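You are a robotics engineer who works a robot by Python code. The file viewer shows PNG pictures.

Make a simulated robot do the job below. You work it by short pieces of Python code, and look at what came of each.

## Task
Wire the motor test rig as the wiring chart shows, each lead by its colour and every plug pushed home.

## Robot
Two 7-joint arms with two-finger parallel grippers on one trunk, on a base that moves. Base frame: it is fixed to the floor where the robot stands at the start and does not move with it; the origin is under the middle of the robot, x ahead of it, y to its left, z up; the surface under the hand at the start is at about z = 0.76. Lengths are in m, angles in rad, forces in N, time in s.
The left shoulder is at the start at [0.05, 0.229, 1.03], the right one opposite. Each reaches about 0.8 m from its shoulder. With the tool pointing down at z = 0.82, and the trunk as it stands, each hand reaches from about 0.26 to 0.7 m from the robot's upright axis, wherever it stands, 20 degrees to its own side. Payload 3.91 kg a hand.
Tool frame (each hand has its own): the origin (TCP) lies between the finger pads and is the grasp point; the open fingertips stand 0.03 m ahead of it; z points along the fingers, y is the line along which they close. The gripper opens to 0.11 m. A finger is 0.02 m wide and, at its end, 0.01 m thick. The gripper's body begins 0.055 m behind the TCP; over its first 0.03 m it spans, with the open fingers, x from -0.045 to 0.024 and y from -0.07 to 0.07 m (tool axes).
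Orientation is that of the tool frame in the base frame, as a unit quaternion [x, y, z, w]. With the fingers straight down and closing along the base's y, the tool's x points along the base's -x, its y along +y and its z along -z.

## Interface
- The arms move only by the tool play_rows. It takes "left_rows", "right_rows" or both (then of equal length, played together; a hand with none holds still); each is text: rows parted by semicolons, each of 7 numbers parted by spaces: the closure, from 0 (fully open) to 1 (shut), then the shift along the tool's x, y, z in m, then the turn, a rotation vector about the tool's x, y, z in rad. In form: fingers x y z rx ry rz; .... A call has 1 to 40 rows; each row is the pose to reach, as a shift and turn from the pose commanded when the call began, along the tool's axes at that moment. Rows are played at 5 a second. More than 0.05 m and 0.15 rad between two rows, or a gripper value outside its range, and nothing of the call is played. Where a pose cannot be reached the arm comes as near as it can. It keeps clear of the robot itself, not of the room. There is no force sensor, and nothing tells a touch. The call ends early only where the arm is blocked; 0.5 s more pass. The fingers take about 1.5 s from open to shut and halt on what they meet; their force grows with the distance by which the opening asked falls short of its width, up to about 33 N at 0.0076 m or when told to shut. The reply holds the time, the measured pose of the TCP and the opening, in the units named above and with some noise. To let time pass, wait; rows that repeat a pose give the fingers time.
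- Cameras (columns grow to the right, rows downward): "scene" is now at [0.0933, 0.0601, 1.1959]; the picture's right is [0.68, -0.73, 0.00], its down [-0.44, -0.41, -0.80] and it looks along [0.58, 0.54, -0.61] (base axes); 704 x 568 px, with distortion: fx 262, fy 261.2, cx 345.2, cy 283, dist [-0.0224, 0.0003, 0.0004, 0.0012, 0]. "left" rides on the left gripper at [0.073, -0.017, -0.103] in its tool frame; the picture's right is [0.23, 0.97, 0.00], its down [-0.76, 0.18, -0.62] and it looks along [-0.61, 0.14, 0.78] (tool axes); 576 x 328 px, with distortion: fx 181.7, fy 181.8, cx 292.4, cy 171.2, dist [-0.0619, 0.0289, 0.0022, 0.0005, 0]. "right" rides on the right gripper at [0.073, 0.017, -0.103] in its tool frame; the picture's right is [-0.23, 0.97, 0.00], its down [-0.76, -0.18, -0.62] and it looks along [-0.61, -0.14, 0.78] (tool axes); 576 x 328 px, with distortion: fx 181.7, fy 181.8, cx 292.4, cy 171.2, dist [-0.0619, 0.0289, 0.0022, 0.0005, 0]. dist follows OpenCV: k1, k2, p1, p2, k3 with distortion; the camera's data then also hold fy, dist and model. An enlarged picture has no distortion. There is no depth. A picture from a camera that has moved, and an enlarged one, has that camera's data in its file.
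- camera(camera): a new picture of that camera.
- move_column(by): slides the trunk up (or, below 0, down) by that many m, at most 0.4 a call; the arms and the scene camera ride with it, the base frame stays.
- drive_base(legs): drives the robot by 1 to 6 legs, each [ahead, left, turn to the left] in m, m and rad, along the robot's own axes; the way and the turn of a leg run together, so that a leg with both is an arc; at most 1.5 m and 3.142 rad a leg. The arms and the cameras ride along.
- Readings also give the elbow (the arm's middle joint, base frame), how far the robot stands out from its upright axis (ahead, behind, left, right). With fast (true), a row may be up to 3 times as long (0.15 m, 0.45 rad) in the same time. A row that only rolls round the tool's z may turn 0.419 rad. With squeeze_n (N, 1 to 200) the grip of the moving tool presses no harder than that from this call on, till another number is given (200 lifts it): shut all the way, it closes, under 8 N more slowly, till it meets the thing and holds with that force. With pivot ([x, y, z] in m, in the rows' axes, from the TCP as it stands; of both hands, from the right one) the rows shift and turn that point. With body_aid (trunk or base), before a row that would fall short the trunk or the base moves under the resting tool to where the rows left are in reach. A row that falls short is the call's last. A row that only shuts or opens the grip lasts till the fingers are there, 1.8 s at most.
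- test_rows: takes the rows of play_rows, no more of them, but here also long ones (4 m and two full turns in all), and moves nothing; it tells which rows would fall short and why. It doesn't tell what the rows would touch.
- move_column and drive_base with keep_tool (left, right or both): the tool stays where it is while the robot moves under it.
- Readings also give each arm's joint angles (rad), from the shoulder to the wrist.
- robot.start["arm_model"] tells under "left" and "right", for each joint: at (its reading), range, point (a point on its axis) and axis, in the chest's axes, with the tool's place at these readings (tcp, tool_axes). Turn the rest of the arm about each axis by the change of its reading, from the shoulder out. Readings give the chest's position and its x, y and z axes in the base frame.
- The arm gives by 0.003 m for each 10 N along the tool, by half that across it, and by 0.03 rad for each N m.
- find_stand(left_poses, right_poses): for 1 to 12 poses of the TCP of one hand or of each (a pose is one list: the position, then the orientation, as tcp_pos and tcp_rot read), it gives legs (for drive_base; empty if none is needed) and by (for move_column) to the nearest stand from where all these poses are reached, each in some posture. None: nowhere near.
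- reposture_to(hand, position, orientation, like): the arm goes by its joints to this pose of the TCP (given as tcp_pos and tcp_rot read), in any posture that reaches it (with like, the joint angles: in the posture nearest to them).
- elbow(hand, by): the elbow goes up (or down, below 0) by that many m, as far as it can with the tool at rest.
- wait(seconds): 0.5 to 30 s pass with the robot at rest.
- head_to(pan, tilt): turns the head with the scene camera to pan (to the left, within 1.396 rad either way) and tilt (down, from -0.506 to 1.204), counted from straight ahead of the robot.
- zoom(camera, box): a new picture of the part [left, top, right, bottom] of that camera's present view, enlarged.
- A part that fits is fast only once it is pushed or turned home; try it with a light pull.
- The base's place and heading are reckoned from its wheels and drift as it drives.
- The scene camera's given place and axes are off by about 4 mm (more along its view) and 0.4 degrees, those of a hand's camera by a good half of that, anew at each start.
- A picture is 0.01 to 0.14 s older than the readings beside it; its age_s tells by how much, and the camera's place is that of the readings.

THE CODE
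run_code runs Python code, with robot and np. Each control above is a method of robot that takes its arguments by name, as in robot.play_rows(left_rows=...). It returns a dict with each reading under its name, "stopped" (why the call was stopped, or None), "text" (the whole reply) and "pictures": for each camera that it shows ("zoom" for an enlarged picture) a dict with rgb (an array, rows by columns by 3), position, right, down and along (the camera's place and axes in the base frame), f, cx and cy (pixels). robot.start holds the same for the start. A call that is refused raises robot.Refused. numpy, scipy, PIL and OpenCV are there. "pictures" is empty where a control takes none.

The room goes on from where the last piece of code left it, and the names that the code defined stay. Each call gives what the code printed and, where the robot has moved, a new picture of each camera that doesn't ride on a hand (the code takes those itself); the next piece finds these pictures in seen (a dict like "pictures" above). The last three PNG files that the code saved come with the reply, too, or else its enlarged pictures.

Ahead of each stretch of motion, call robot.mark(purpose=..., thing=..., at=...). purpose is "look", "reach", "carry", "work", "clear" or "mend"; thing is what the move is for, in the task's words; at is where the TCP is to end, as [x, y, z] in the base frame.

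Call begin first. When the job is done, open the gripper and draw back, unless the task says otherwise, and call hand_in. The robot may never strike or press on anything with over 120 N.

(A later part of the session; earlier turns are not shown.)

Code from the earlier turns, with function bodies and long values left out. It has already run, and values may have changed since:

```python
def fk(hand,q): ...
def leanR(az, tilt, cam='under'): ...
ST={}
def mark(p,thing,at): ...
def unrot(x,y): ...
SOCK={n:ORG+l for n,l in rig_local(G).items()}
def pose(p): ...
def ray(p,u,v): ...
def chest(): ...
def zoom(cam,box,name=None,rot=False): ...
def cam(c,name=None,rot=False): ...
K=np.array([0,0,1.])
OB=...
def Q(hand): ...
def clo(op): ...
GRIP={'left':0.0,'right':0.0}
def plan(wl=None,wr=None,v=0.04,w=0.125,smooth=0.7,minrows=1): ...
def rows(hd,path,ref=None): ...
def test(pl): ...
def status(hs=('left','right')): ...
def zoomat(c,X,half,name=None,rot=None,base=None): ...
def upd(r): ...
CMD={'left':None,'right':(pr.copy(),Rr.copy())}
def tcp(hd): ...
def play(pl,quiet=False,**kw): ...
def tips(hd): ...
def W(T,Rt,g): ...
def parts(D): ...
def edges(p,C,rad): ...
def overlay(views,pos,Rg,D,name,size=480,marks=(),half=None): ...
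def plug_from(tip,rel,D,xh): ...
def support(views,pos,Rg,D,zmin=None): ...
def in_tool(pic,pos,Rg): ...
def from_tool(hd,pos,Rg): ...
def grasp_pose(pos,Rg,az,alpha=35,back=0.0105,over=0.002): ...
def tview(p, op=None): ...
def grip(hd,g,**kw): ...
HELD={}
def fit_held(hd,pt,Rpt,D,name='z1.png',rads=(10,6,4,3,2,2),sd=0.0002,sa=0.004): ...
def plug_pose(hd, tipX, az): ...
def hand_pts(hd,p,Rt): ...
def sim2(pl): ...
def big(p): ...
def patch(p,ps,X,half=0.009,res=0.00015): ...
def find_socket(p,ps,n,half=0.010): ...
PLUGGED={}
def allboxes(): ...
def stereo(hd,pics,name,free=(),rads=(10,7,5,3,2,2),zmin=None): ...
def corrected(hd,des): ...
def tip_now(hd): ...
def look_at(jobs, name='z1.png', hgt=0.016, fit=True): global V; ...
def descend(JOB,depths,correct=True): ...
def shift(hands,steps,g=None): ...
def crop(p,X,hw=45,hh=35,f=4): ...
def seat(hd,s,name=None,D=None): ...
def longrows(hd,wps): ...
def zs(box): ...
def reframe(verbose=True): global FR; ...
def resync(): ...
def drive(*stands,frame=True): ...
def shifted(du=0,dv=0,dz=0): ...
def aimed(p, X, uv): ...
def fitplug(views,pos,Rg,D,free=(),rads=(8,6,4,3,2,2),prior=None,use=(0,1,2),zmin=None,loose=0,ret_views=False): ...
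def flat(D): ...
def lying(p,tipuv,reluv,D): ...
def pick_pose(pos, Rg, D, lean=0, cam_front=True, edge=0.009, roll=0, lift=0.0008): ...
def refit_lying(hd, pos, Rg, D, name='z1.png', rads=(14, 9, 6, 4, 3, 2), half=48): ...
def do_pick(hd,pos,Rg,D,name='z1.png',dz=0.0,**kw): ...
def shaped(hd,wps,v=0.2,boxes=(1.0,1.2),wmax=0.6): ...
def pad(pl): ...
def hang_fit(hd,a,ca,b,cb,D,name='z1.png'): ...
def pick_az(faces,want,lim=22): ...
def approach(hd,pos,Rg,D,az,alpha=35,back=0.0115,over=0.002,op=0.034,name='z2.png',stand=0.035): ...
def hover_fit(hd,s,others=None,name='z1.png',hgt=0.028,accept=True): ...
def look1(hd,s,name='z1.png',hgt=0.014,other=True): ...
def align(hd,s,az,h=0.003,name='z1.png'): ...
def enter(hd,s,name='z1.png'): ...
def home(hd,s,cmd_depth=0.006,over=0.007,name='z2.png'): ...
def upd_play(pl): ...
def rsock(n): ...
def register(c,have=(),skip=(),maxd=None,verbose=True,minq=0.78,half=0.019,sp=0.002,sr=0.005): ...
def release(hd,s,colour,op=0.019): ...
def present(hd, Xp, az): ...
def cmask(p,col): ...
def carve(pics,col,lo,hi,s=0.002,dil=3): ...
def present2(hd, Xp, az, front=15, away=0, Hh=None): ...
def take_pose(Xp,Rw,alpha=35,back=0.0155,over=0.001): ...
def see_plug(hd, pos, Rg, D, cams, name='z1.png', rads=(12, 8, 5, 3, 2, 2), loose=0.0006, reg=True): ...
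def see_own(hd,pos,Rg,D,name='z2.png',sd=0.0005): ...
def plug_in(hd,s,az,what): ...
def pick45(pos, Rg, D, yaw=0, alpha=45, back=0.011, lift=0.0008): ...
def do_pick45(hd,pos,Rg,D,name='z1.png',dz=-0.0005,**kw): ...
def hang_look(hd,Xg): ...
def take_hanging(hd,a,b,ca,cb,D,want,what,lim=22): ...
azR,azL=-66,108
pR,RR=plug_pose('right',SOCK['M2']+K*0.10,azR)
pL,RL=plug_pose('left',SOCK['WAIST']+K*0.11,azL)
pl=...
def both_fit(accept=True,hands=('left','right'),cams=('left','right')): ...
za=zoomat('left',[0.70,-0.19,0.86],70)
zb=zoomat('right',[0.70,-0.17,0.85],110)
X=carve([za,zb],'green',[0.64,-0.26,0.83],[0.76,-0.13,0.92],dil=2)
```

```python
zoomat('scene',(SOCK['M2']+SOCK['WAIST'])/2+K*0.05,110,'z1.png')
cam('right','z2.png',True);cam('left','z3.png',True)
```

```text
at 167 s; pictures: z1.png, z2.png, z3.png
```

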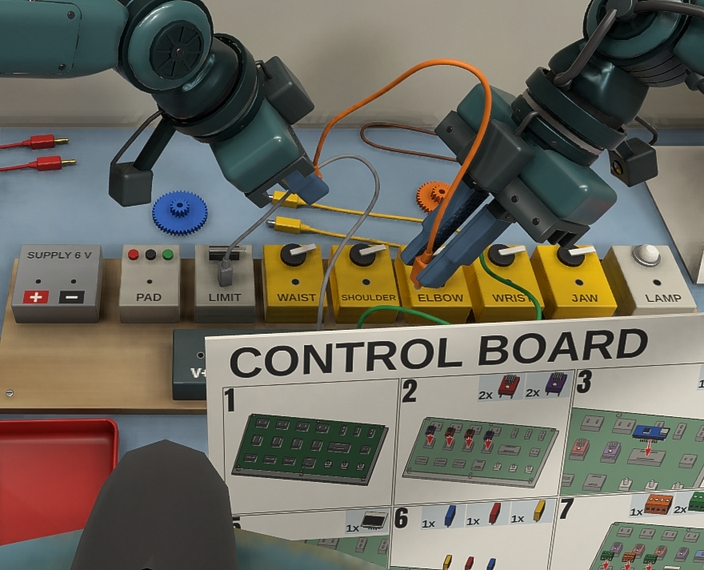

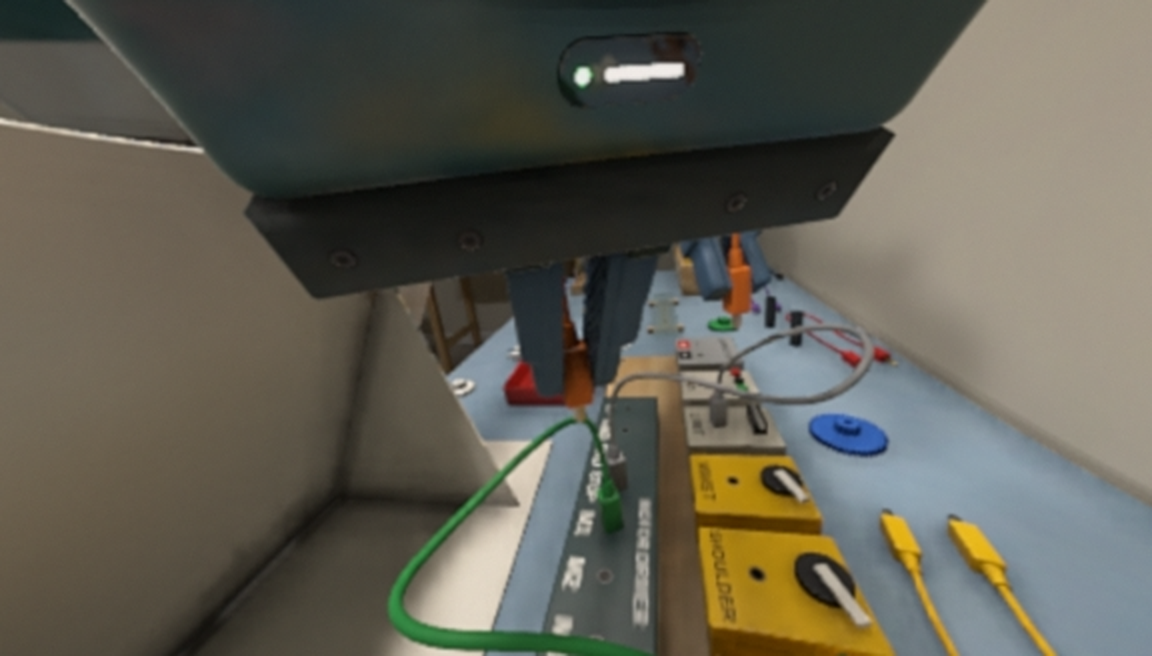

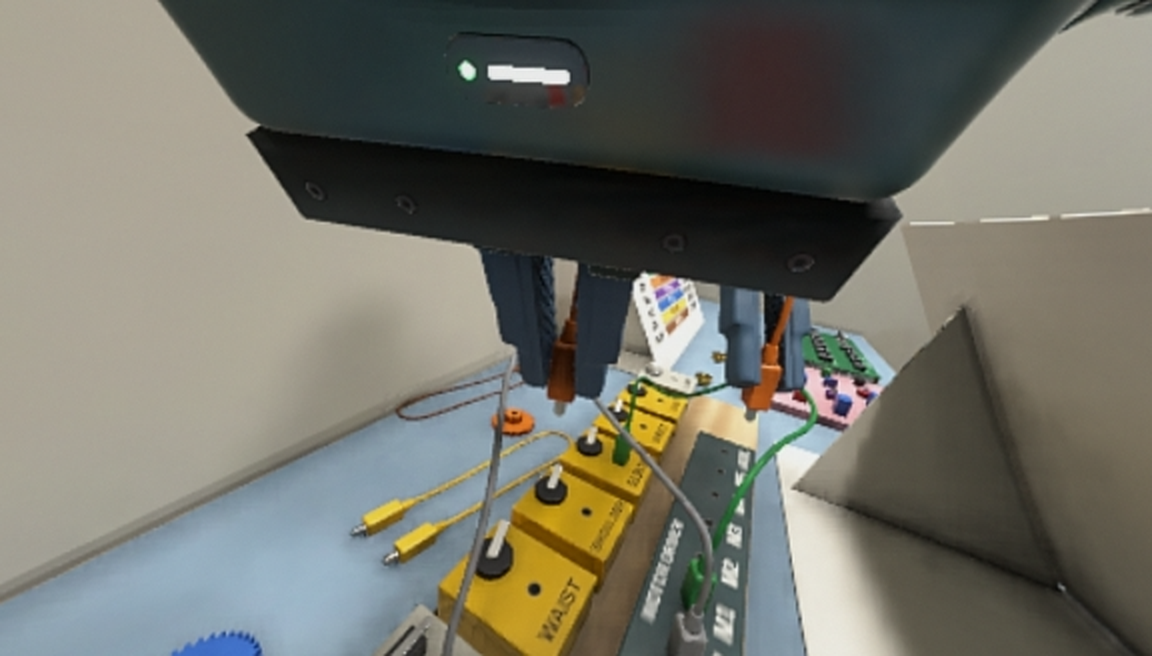

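```python
def cp_(hd,X,az): return corrected(hd,plug_pose(hd,X,az))+(1,)
wr=[cp_('right',SOCK['M2']+[0.02,-0.004,0.07],azR),cp_('right',SOCK['M2']+[0.018,-0.003,0.032],azR),cp_('right',SOCK['M2']+[0,0,0.014],azR)]
wl=[cp_('left',SOCK['WAIST']+[0,0,0.07],azL),cp_('left',SOCK['WAIST']+[0,0,0.035],azL),cp_('left',SOCK['WAIST']+[0,0,0.014],azL)]
pl=plan(wl=wl,wr=wr,v=0.018)
sim2(pl);test(pl)
```

```text
left 8 rows; ikerr 0.0000 q end [ 1.23  0.06 -1.9   0.93  1.84 -0.55 -0.56] elbow [0.58  0.227 1.159] [((0.018, 7), ('knobs', 'finger')), ((0.032, 7), ('devices', 'finger')), ((0.045, 7), ('driver', 'finger')), ((0.079, 7), ('knobs', 'body'))]
right 8 rows; ikerr 0.0000 q end [ 1.21  0.63 -1.81  1.12 -0.94  1.07  1.33] elbow [ 0.532 -0.397  1.171] [((0.032, 7), ('driver', 'finger')), ((0.036, 7), ('chart', 'elb')), ((0.036, 7), ('chart', 'fore')), ((0.045, 7), ('devices', 'finger'))]
hands apart (0.052, 3, 'left', 'finger') grip distance [0.11 0.1  0.1  0.1  0.1  0.1  0.1  0.11] max 0.108
test: every row is in reach
at 167 s; pictures: scene
```

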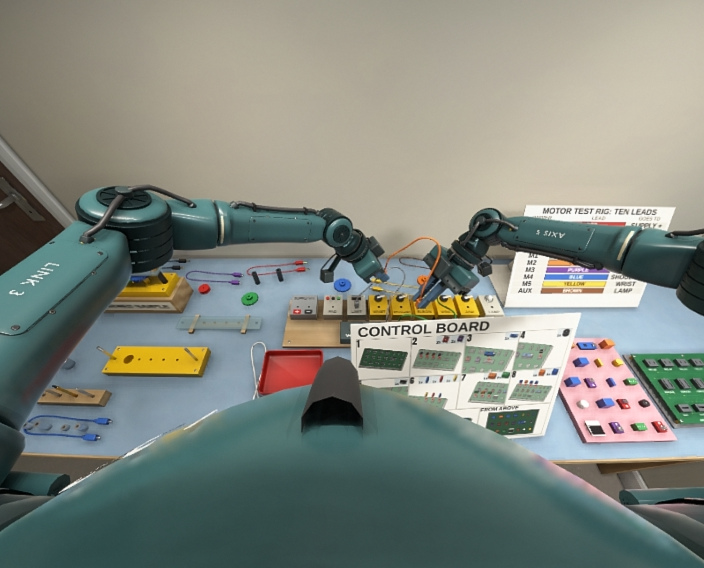

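```python
mark('carry','orange lead to M2 and WAIST',wr[-1][0])
play(pl)
look_at({'right':'M2','left':'WAIST'},hgt=0.022)
status()
```

```text
left end err mm [-0.5  0.9  0.2] cam [-1.1 -0.1 -0.8] deg [ 0.02 -0.08 -0.08]
right end err mm [ 0.1 -0.8 -0.1] cam [ 1.2 -0.7  1.4] deg [-0.05 -0.04  0.12]
right M2 tip-socket mm [ 0.84 -0.04 13.48] axis [ 0.005  0.001 -1.   ]
left WAIST tip-socket mm [-1.22  0.61 13.83] axis [ 0.001 -0.    -1.   ]
left tips [ 0.7863 -0.0953  0.8374] open 0.0105 q [ 1.22  0.06 -1.89  0.93  1.82 -0.55 -0.56] elbow [0.582 0.229 1.158] [(0.017, 'knobs', 'finger'), (0.031, 'devices', 'finger')]
right tips [ 0.7101 -0.1635  0.8378] open 0.0108 q [ 1.2   0.63 -1.81  1.12 -0.95  1.07  1.33] elbow [ 0.532 -0.396  1.17 ] [(0.032, 'driver', 'finger'), (0.036, 'chart', 'elb')]
t 169.4 chest [ 0.2393 -0.0015  1.2695]
at 170 s; pictures: scene, z1.png
```

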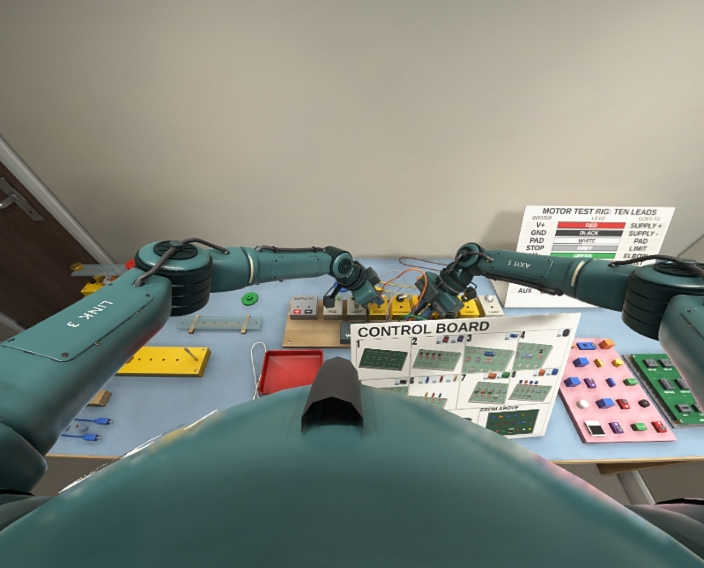

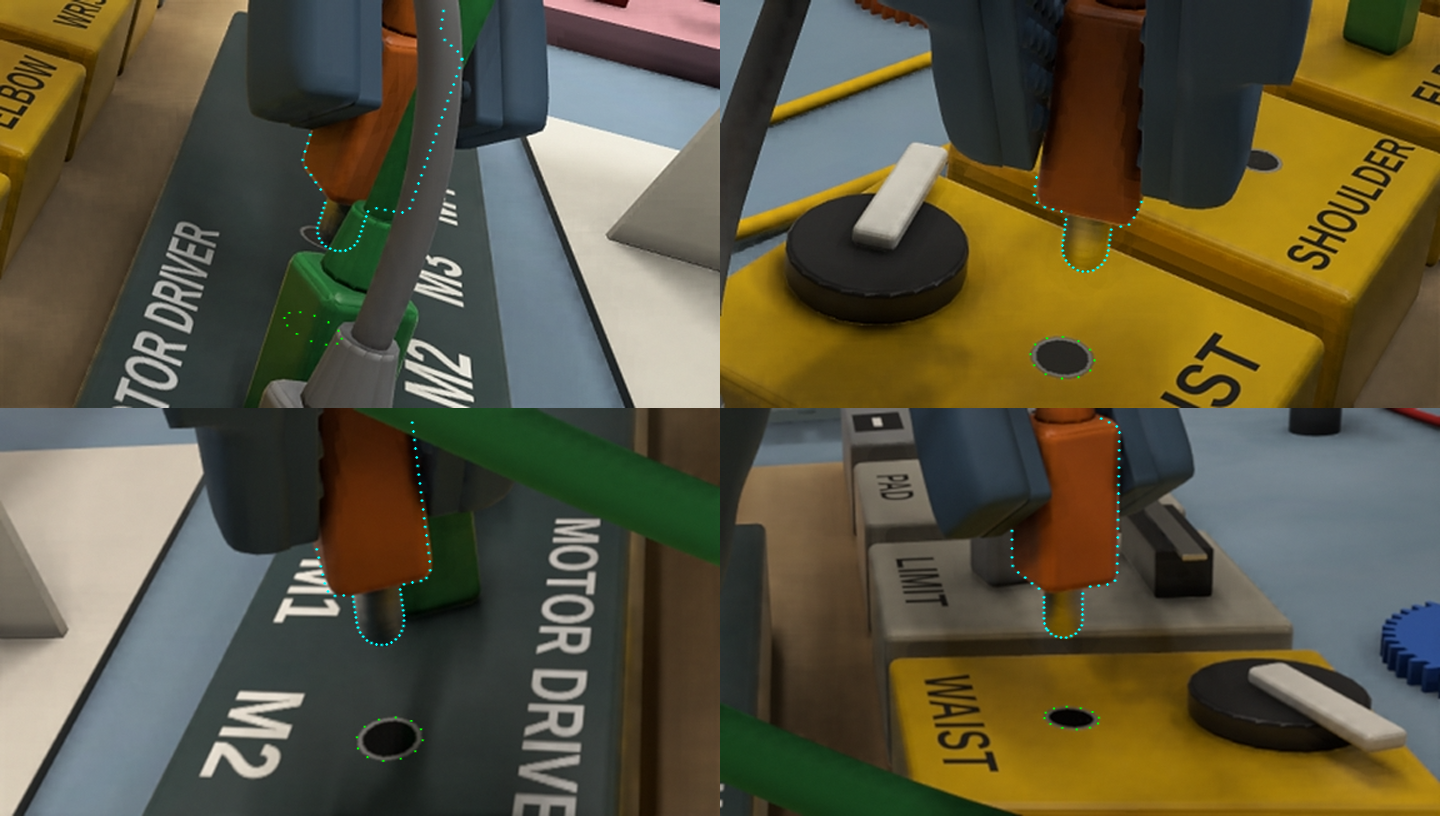

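```python
r=plug_in('right','M2',azR,'orange lead');print(r)
```

```text
right M2 tip-socket mm [-0.47  0.12  3.19] axis [-0.004 -0.001 -1.   ] by ['M3', 'M4', 'SHOULDER']
right M2 tip-socket mm [-0.01  0.11 -3.17] axis [-0.005  0.006 -1.   ] by ['M3', 'M4', 'WAIST', 'SHOULDER']
right give mm [ 0.6 -1.9  7.1]
right M2 tip-socket mm [-0.05  0.   -9.79] axis [-0.008  0.009 -1.   ] by ['M3', 'M4', 'WAIST', 'SHOULDER']
right give mm [ 0.4 -1.6 -1.3]
right M2 tip-socket mm [-0.04  0.05 -9.89] axis [-0.003  0.001 -1.   ] by ['M3', 'M4', 'WAIST', 'SHOULDER']
pressed depth 9.79, after the pull 9.89, pin 9.9
-1.3918204345245502e-05
at 174 s; pictures: scene, z1.png, z2.png, z3.png
```

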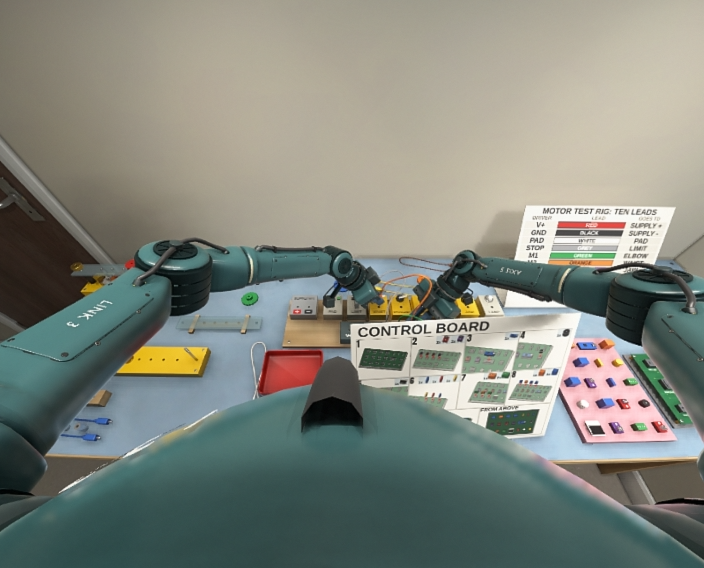

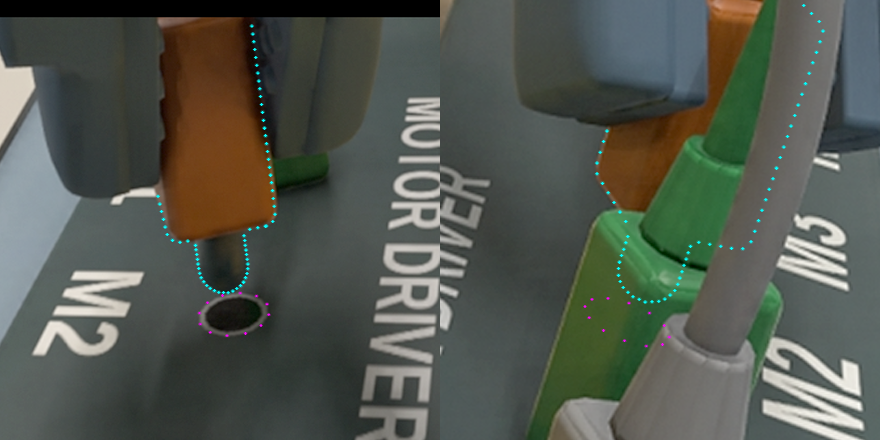

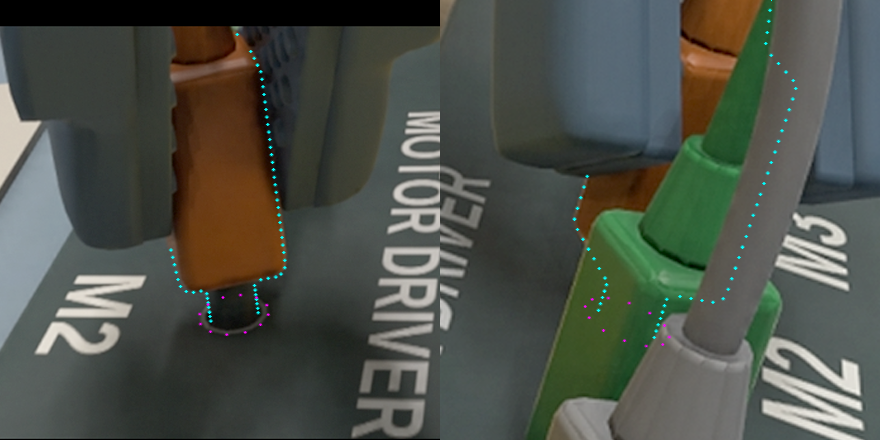

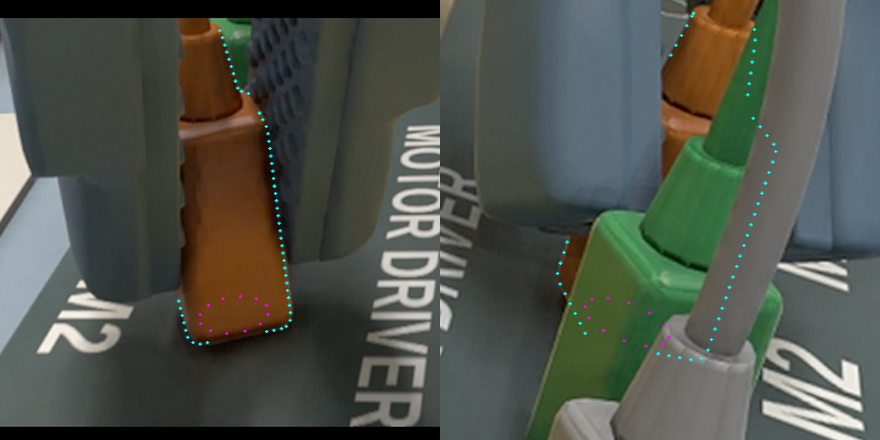

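```python
r=plug_in('left','WAIST',azL,'orange lead');print(r)
```

```text
left WAIST tip-socket mm [ 0.4  -0.53  3.12] axis [ 0.     0.001 -1.   ] by ['dPAD', 'WRIST', 'JAW']
left WAIST tip-socket mm [ 0.05 -0.   -3.74] axis [ 0.001 -0.002 -1.   ] by ['dPAD', 'WRIST', 'JAW']
left give mm [-0.2  0.8  7.2]
left WAIST tip-socket mm [ 0.09  0.02 -9.71] axis [ 0.003 -0.004 -1.   ] by ['GND', 'dPAD']
left give mm [-0.3  0.5 -1.2]
left WAIST tip-socket mm [ 0.04 -0.04 -9.97] axis [-0.     0.001 -1.   ] by ['GND', 'dPAD', 'WRIST', 'JAW']
pressed depth 9.71, after the pull 9.97, pin 9.9
6.784379516091253e-05
at 178 s; pictures: scene, z1.png, z2.png, z3.png
```

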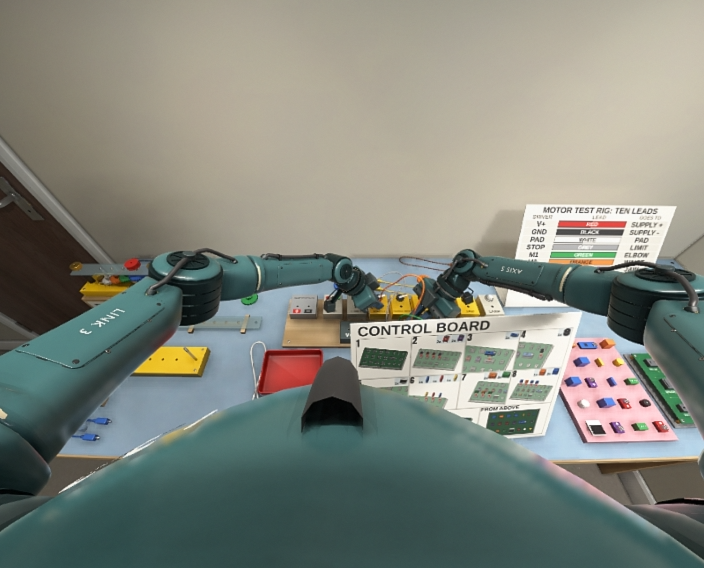

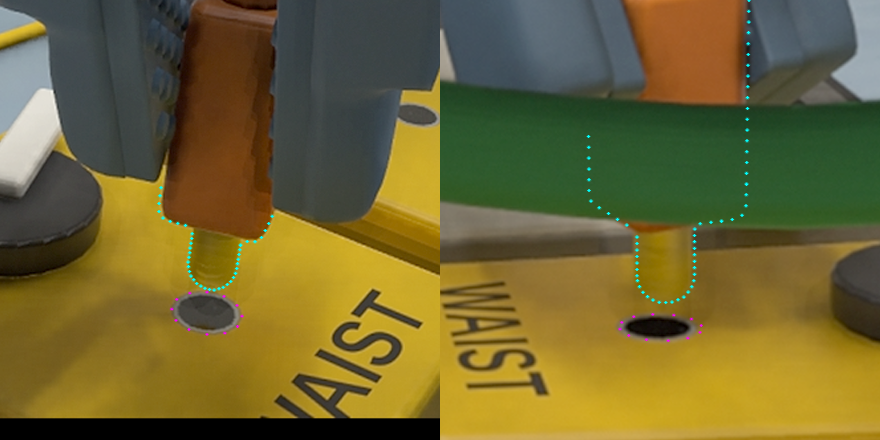

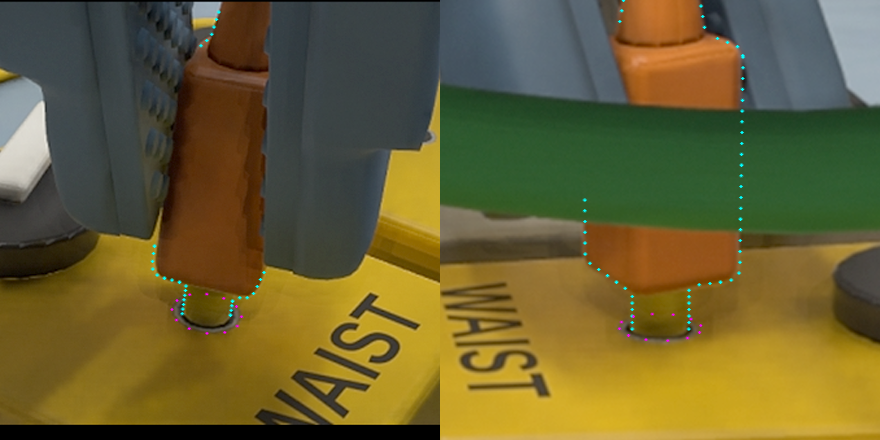

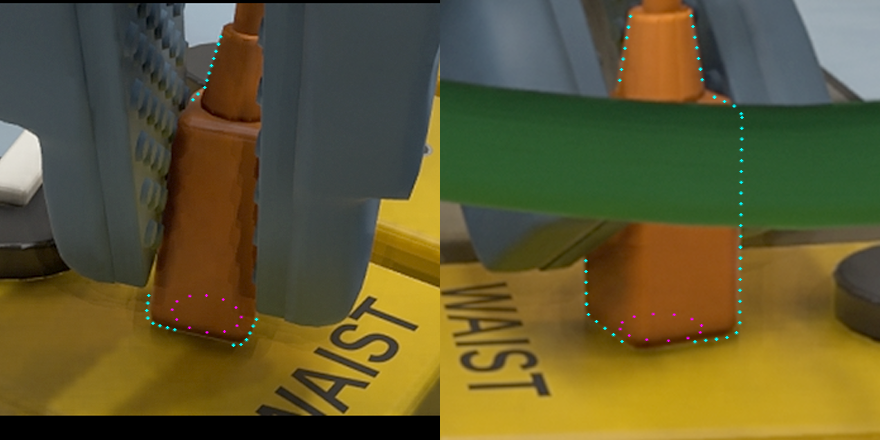

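```python
zoomat('scene',(SOCK['M2']+SOCK['WAIST'])/2+K*0.07,80,'z1.png')
cam('right','z2.png',True);cam('left','z3.png',True);
```

```text
at 178 s; pictures: z1.png, z2.png, z3.png
```

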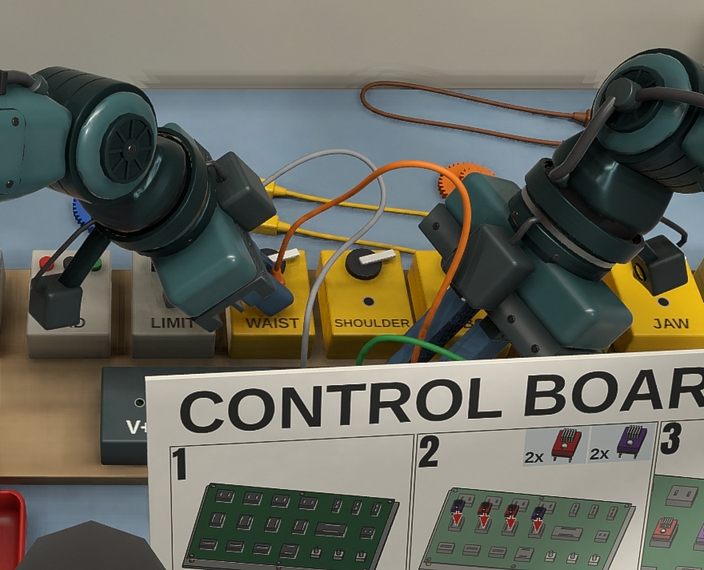

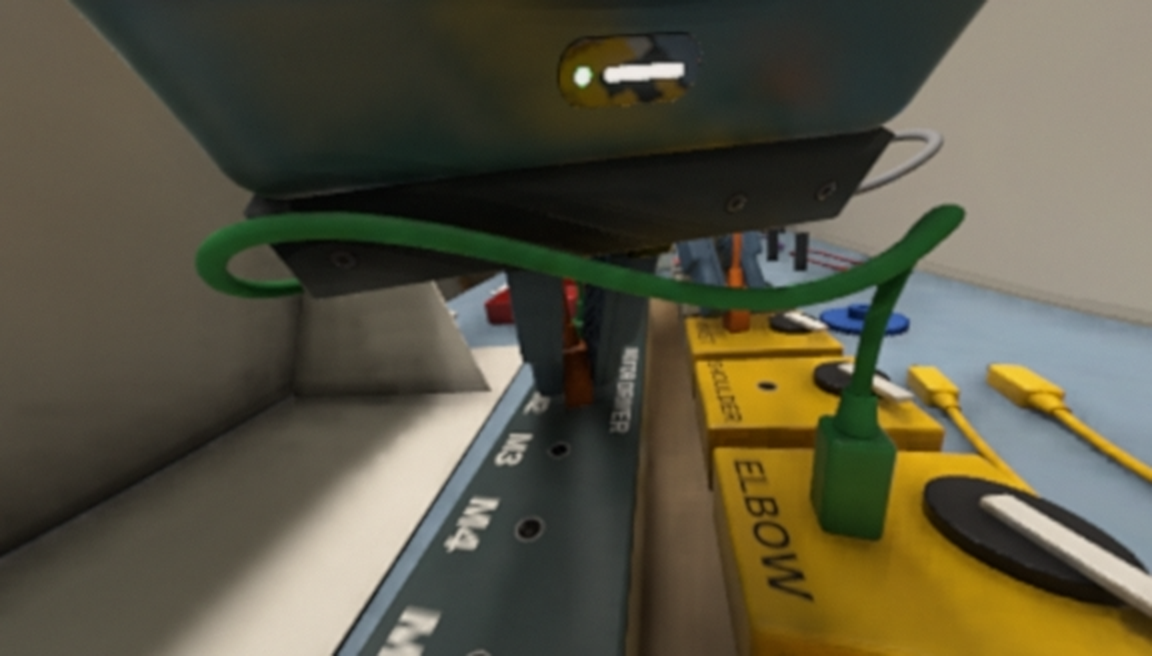

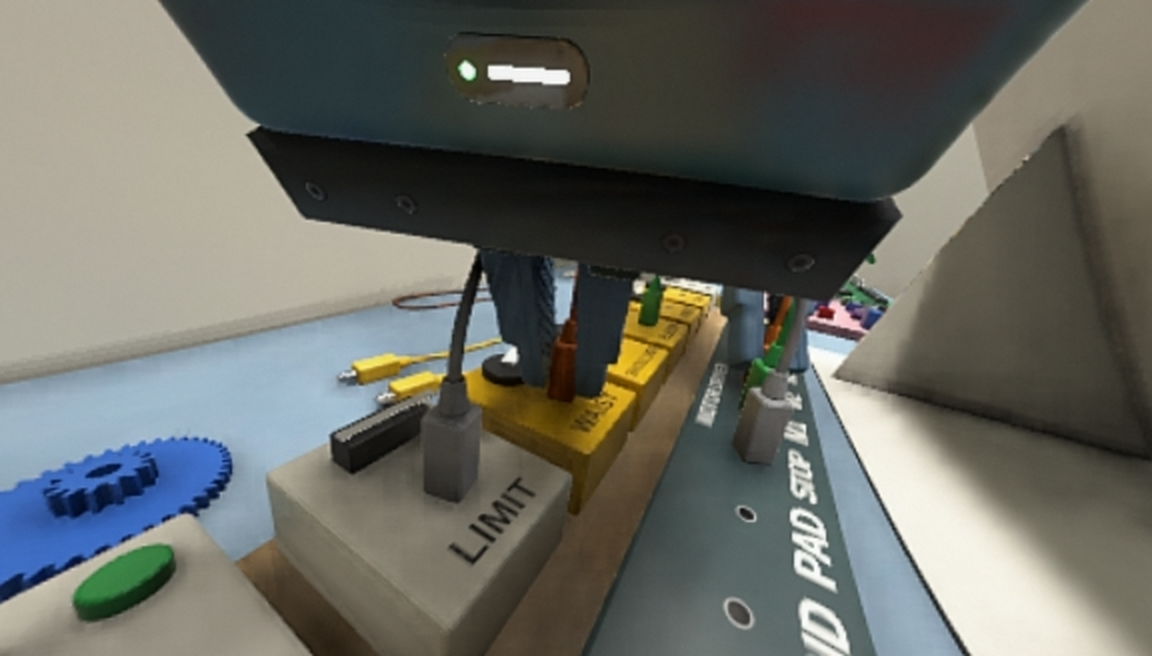

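```python
print({k:v for k,v in ST.items() if k not in('pictures','text')})
print(OB.keys())
chp,chR=chest();print(chR.round(3));print([ (chR@x+chp).round(3) for x in fk('left',Q('left'))[2]])
```

```text
{'stopped': None, 'taken': '', 'robot x, y, heading': [0.2159, 0.092, 0.408], 'clock': 178.0, 'left_tcp_pos': [0.747, 0.2379, 0.8387], 'left_tcp_rot': [0.395, 0.871, -0.123, 0.265], 'left_opening': 0.0105, 'left_joint angles': [1.178, 0.023, -1.894, 0.84, 1.873, -0.543, -0.642], 'left_elbow': [0.4369, 0.4275, 1.1384], 'right_tcp_pos': [0.7281, 0.12, 0.8397], 'right_tcp_rot': [0.888, -0.345, -0.285, -0.107], 'right_opening': 0.0108, 'right_joint angles': [1.161, 0.592, -1.801, 1.042, -0.939, 1.077, 1.292], 'right_elbow': [0.6435, -0.1416, 1.1553], 'trunk travel left (down, up)': [-0.488, 0.015], 'stands out': [0.594, 0.295, 0.295, 0.452], 'chest position': [0.2178, 0.0945, 1.2671], 'chest axes': [[0.9171, 0.3986, -0.0005], [-0.3986, 0.9171, 0.0004], [0.0006, -0.0001, 1.0]], 'head pan, tilt': [0.0, 0.848], "left joints allow a turn about the tool's z of": [2.269, -4.014], "right joints allow a turn about the tool's z of": [2.094, -4.363]}
dict_keys(['chart', 'ybase', 'post1', 'post2', 'tray', 'devices', 'knobs', 'driver', 'sample', 'rods', 'wchart', 'motor'])
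[[ 1.    -0.001  0.001]
 [ 0.001  1.    -0.   ]
 [-0.     0.     1.   ]]
[array([0.289, 0.165, 1.267]), array([0.289, 0.229, 1.267]), array([0.375, 0.231, 1.232]), array([0.573, 0.217, 1.142]), array([0.64 , 0.164, 1.095]), array([0.751, 0.023, 0.996]), array([ 0.76 , -0.006,  0.951])]
at 178 s; pictures: none, as the robot has not moved
```

```python
import linecache
ks=[k for k in linecache.cache if not k.startswith('/')]
print(len(ks),ks[:3],ks[-3:])
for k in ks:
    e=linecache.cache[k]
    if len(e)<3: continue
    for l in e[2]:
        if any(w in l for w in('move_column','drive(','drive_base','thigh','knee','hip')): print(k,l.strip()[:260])
print({k:v for k,v in robot.start.items() if k not in('pictures','text','arm_model')})
```

```text
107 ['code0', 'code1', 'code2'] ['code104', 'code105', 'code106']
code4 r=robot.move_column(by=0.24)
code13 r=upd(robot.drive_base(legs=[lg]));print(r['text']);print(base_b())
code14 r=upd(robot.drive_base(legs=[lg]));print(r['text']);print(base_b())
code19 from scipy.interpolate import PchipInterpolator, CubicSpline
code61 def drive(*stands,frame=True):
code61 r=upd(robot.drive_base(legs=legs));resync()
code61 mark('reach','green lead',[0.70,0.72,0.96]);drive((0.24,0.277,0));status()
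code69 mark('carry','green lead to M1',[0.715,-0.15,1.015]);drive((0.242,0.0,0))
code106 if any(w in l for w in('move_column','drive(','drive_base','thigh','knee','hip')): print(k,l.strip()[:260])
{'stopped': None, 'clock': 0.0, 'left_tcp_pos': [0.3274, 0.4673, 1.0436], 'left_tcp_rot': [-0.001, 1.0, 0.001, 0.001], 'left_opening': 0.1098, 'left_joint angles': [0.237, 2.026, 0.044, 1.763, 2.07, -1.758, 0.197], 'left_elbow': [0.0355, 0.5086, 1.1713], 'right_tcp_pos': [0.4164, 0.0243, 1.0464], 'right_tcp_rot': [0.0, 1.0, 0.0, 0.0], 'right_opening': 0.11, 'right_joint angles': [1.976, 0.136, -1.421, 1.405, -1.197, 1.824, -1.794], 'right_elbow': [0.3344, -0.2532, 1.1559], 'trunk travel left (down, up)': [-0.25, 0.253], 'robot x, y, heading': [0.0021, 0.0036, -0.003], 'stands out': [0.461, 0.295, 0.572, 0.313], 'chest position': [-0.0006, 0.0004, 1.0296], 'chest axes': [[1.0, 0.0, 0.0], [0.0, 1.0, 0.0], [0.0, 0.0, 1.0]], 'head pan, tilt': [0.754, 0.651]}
at 178 s; pictures: none, as the robot has not moved
```

```python
TL,RL=tips('left')-K*0.0016,tcp('left')[1];TR,RR=tips('right')-K*0.0016,tcp('right')[1]
g19=clo(0.019)
wl=[W(TL-RL[:,2]*0.035+K*0.005,RL,g19),W(TL-RL[:,2]*0.06+K*0.09,RL,g19),W([0.66,0.12,1.02],leanR(105,35),clo(0.026)),W([0.50,0.33,1.0],leanR(100,30),clo(0.026))]
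wr=[W(TR-RR[:,2]*0.02+K*0.02,RR,g19),W(TR-RR[:,2]*0.025+K*0.11,RR,g19),W([0.71,-0.15,1.02],leanR(-66,35),clo(0.034)),W([0.69,-0.04,1.06],leanR(-70,35),clo(0.034))]
sv={hd:(CMD[hd],GRIP[hd]) for hd in CMD}
for hd in CMD: CMD[hd]=(CMD[hd][0]-K*0.0016,CMD[hd][1]);GRIP[hd]=g19
pl=plan(wl=wl,wr=wr,v=0.04)
for hd in CMD: CMD[hd],GRIP[hd]=sv[hd]
sim2(pl);test(pl)
```

```text
left 18 rows; ikerr 0.0000 q end [ 1.79  1.95 -2.03  2.27  1.83 -1.19 -1.17] elbow [0.196 0.524 1.237] [((0.004, 0), ('knobs', 'finger')), ((0.018, 0), ('devices', 'finger')), ((0.033, 0), ('driver', 'finger')), ((0.066, 0), ('knobs', 'body'))]
right 18 rows; ikerr 0.0000 q end [ 1.65  0.63 -1.76  1.62 -0.97  1.1   2.03] elbow [ 0.552 -0.394  1.283] [((0.02, 0), ('driver', 'finger')), ((0.026, 0), ('chart', 'elb')), ((0.027, 0), ('chart', 'fore')), ((0.034, 0), ('devices', 'finger'))]
hands apart (0.059, 0, 'left', 'finger') grip distance [0.11 0.13 0.14 0.19 0.24 0.3  0.34 0.38 0.42] max 0.431
test: every row is in reach
at 178 s; pictures: scene
```

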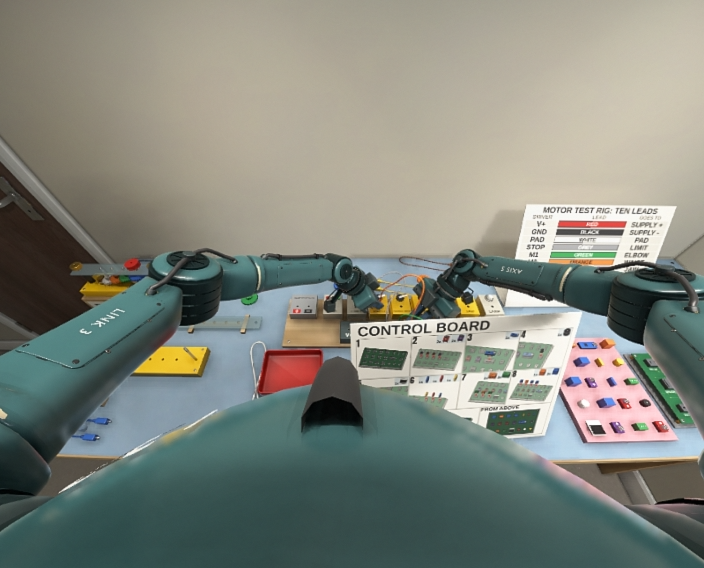

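```python
def release2(jobs,colour,op=0.019):
    for s in jobs.values(): PLUGGED[s]=colour
    pl=shift(list(jobs),[-K*0.0016],g=clo(op));upd(robot.play_rows(**{hd+'_rows':rows(hd,pa) for hd,pa in pl.items()}))
    for hd in jobs: CMD[hd]=(CMD[hd][0]-K*0.0016,CMD[hd][1]);GRIP[hd]=clo(op)
mark('clear','orange lead',wr[2][0])
release2({'left':'WAIST','right':'M2'},'orange')
pl=plan(wl=wl[:2]+[W([0.74,-0.02,0.99],RL,g19)],wr=wr[:2]+[W([0.715,-0.175,0.99],RR,g19)],v=0.03)
play(pl)
zoomat('scene',(SOCK['M2']+SOCK['WAIST'])/2+K*0.07,100,'z1.png')
cam('right','z2.png',True);cam('left','z3.png',True);
```

```text
left end err mm [-0.1  0.2 -0.4] cam [-0.4  0.3  0.1] deg [0.1  0.19 0.08]
right end err mm [ 0.9 -3.2  0.3] cam [ 0.4 -1.1  0.6] deg [0.13 0.1  0.11]
at 181 s; pictures: scene, z1.png, z2.png, z3.png
```

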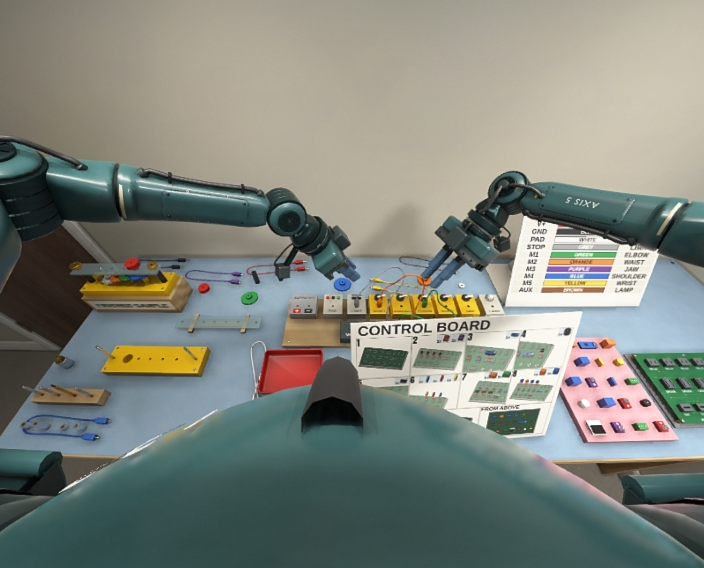

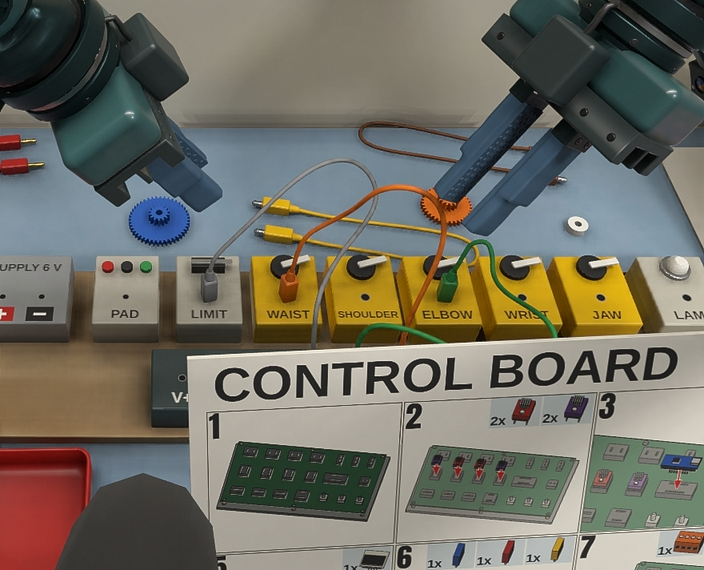

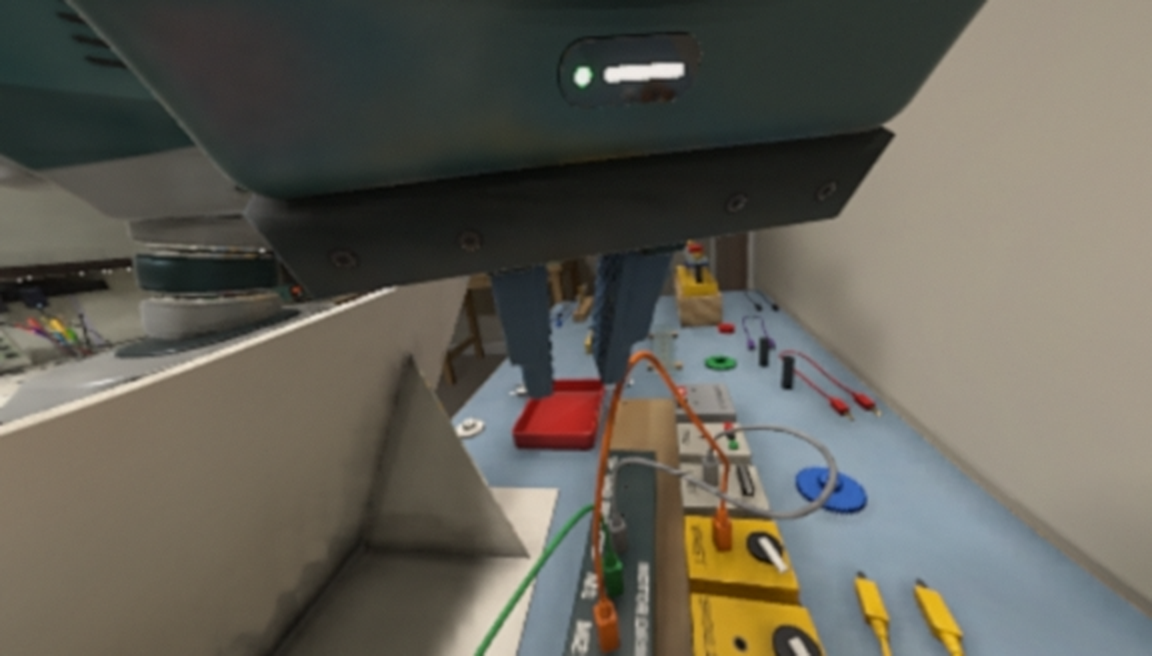

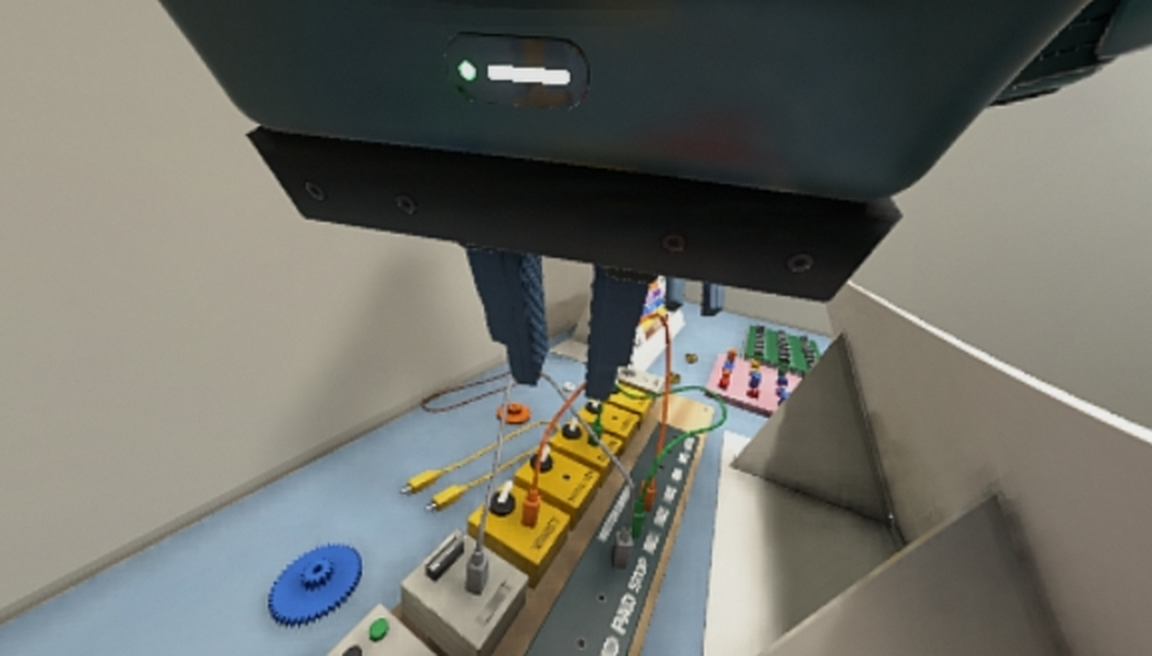

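```python
wl=[W([0.66,0.14,1.02],leanR(105,35),clo(0.026)),W([0.50,0.34,1.0],leanR(95,30),clo(0.026))]
wr=[W([0.71,-0.16,1.05],leanR(-66,35),clo(0.034)),W([0.69,-0.04,1.09],leanR(-65,35),clo(0.034))]
pl=plan(wl=wl,wr=wr,v=0.045);sim2(pl)
mark('look','gap between the robot and the bench, on the way to the purple lead',wl[-1][0])
play(pl);status()
cam('left','z1.png',True);
```

```text
left 12 rows; ikerr 0.0000 q end [ 1.8   1.93 -2.02  2.22  1.87 -1.25 -1.28] elbow [0.203 0.524 1.236] [((0.079, 0), ('chart', 'body')), ((0.105, 1), ('chart', 'finger')), ((0.127, 0), ('chart', 'wrist')), ((0.137, 0), ('chart', 'cam'))]
right 12 rows; ikerr 0.0000 q end [ 1.7   0.6  -1.74  1.57 -0.9   1.2   1.96] elbow [ 0.556 -0.388  1.296] [((0.079, 0), ('chart', 'body')), ((0.088, 3), ('chart', 'finger')), ((0.126, 0), ('chart', 'cam')), ((0.128, 0), ('chart', 'wrist'))]
hands apart (0.134, 0, 'left', 'finger') grip distance [0.18 0.2  0.24 0.27 0.31 0.33 0.35 0.37 0.4  0.42 0.44 0.44] max 0.444
left end err mm [-1.5  0.1  1.3] cam [-1.1 -1.2  1.4] deg [0.   0.12 0.15]
right end err mm [ 0.7 -1.5 -0.7] cam [ 0.7  0.1 -0.1] deg [0.04 0.23 0.21]
left tips [0.5  0.34 1.  ] open 0.0259 q [ 1.86  1.93 -2.08  2.21  1.85 -1.26 -1.27] elbow [0.202 0.524 1.232] [(0.185, 'post1', 'finger'), (0.226, 'post1', 'body')]
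right tips [ 0.69 -0.04  1.09] open 0.0338 q [ 1.68  0.6  -1.73  1.57 -0.91  1.2   1.95] elbow [ 0.552 -0.389  1.298] [(0.096, 'chart', 'finger'), (0.134, 'chart', 'body')]
t 184.3 chest [ 0.2391 -0.0012  1.2704]
at 184 s; pictures: scene, z1.png
```

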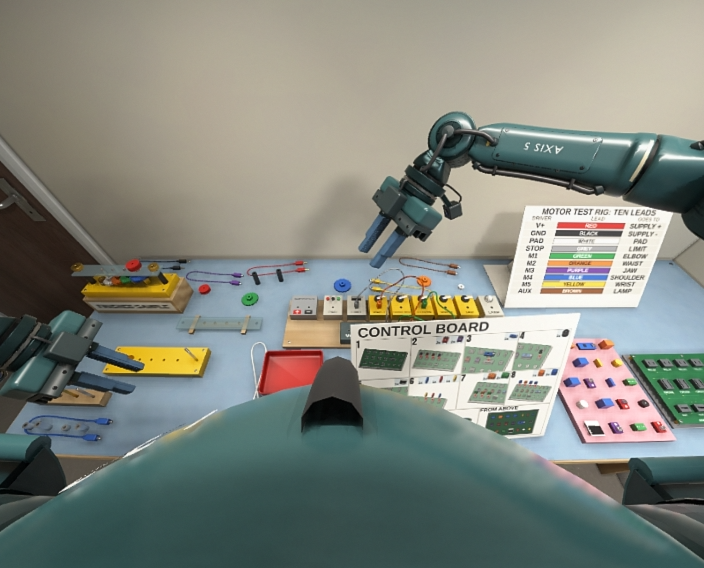

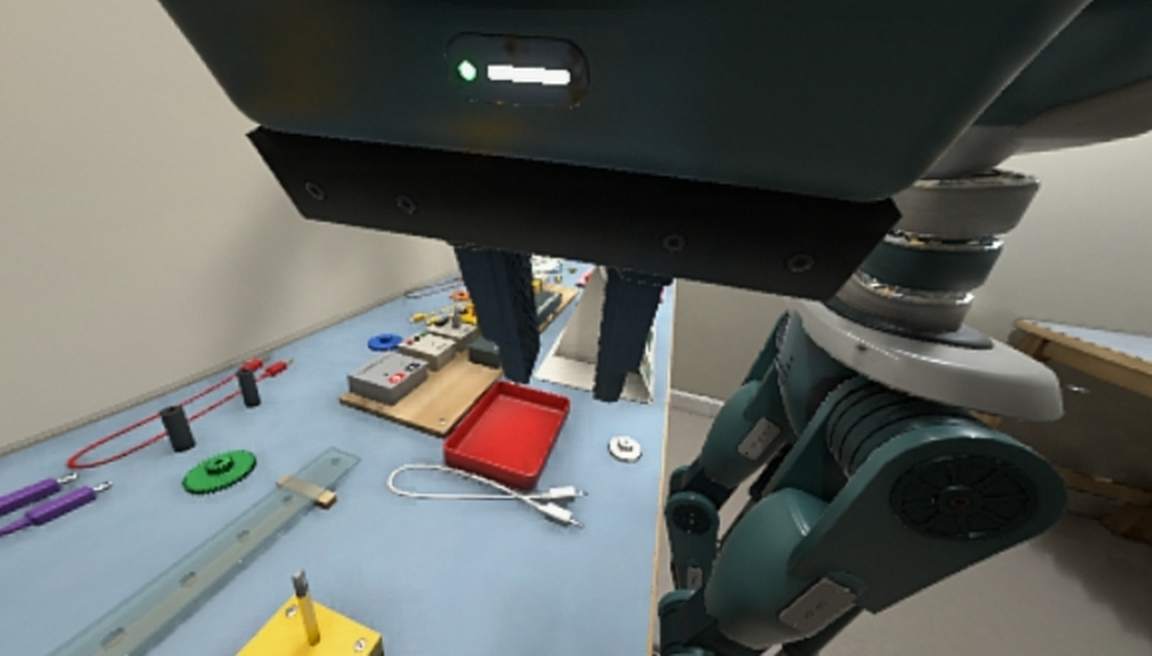

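```python
pL=cam('left');
z=zoom('left',[0,0,260,260*328/576],'z1.png',True)
pR=cam('right','z2.png',True)
print(pose(pL)[0])
def onu(p,xy,u):
    o_,d_=ray(p,*unrot(*xy));return o_+d_*(u-o_[1])/d_[1]
for nm,xy in dict(hiphub=(958,500),thighfront=(712,545),thightop=(760,497),Lknee=(690,620),Rknee=(692,518),pelvisfront=(778,350),pelvistop=(800,303),pelvisback=(1062,400),edge1=(672,300),edge2=(652,650)).items():
    print(nm,[onu(pL,xy,u).round(3)[[0,2]].tolist() for u in(0.2,0.16,0.12,0.06,0,-0.06,-0.1)])
```

```text
[0.4693 0.4679 1.0802]
hiphub [[0.225, 0.891], [0.188, 0.863], [0.151, 0.834], [0.097, 0.792], [0.042, 0.749], [-0.013, 0.707], [-0.05, 0.679]]
thighfront [[0.365, 0.768], [0.349, 0.721], [0.333, 0.675], [0.31, 0.605], [0.287, 0.535], [0.263, 0.465], [0.247, 0.418]]
thightop [[0.344, 0.84], [0.326, 0.805], [0.307, 0.769], [0.279, 0.715], [0.251, 0.661], [0.223, 0.608], [0.204, 0.572]]
Lknee [[0.356, 0.65], [0.339, 0.586], [0.322, 0.522], [0.296, 0.426], [0.271, 0.329], [0.245, 0.233], [0.228, 0.169]]
Rknee [[0.39, 0.794], [0.378, 0.751], [0.366, 0.708], [0.348, 0.644], [0.331, 0.58], [0.313, 0.515], [0.301, 0.473]]
pelvisfront [[0.374, 0.976], [0.36, 0.961], [0.346, 0.945], [0.325, 0.922], [0.303, 0.898], [0.282, 0.875], [0.268, 0.86]]
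pelvistop [[0.372, 1.013], [0.357, 1.003], [0.343, 0.993], [0.321, 0.979], [0.299, 0.964], [0.277, 0.949], [0.263, 0.939]]
pelvisback [[0.216, 0.983], [0.178, 0.968], [0.14, 0.954], [0.084, 0.932], [0.027, 0.91], [-0.03, 0.889], [-0.068, 0.874]]
edge1 [[0.456, 0.997], [0.454, 0.985], [0.452, 0.972], [0.449, 0.954], [0.446, 0.935], [0.443, 0.917], [0.441, 0.904]]
edge2 [[0.38, 0.573], [0.367, 0.497], [0.353, 0.422], [0.333, 0.308], [0.313, 0.194], [0.293, 0.081], [0.28, 0.005]]
at 184 s; pictures: z1.png, z2.png
```

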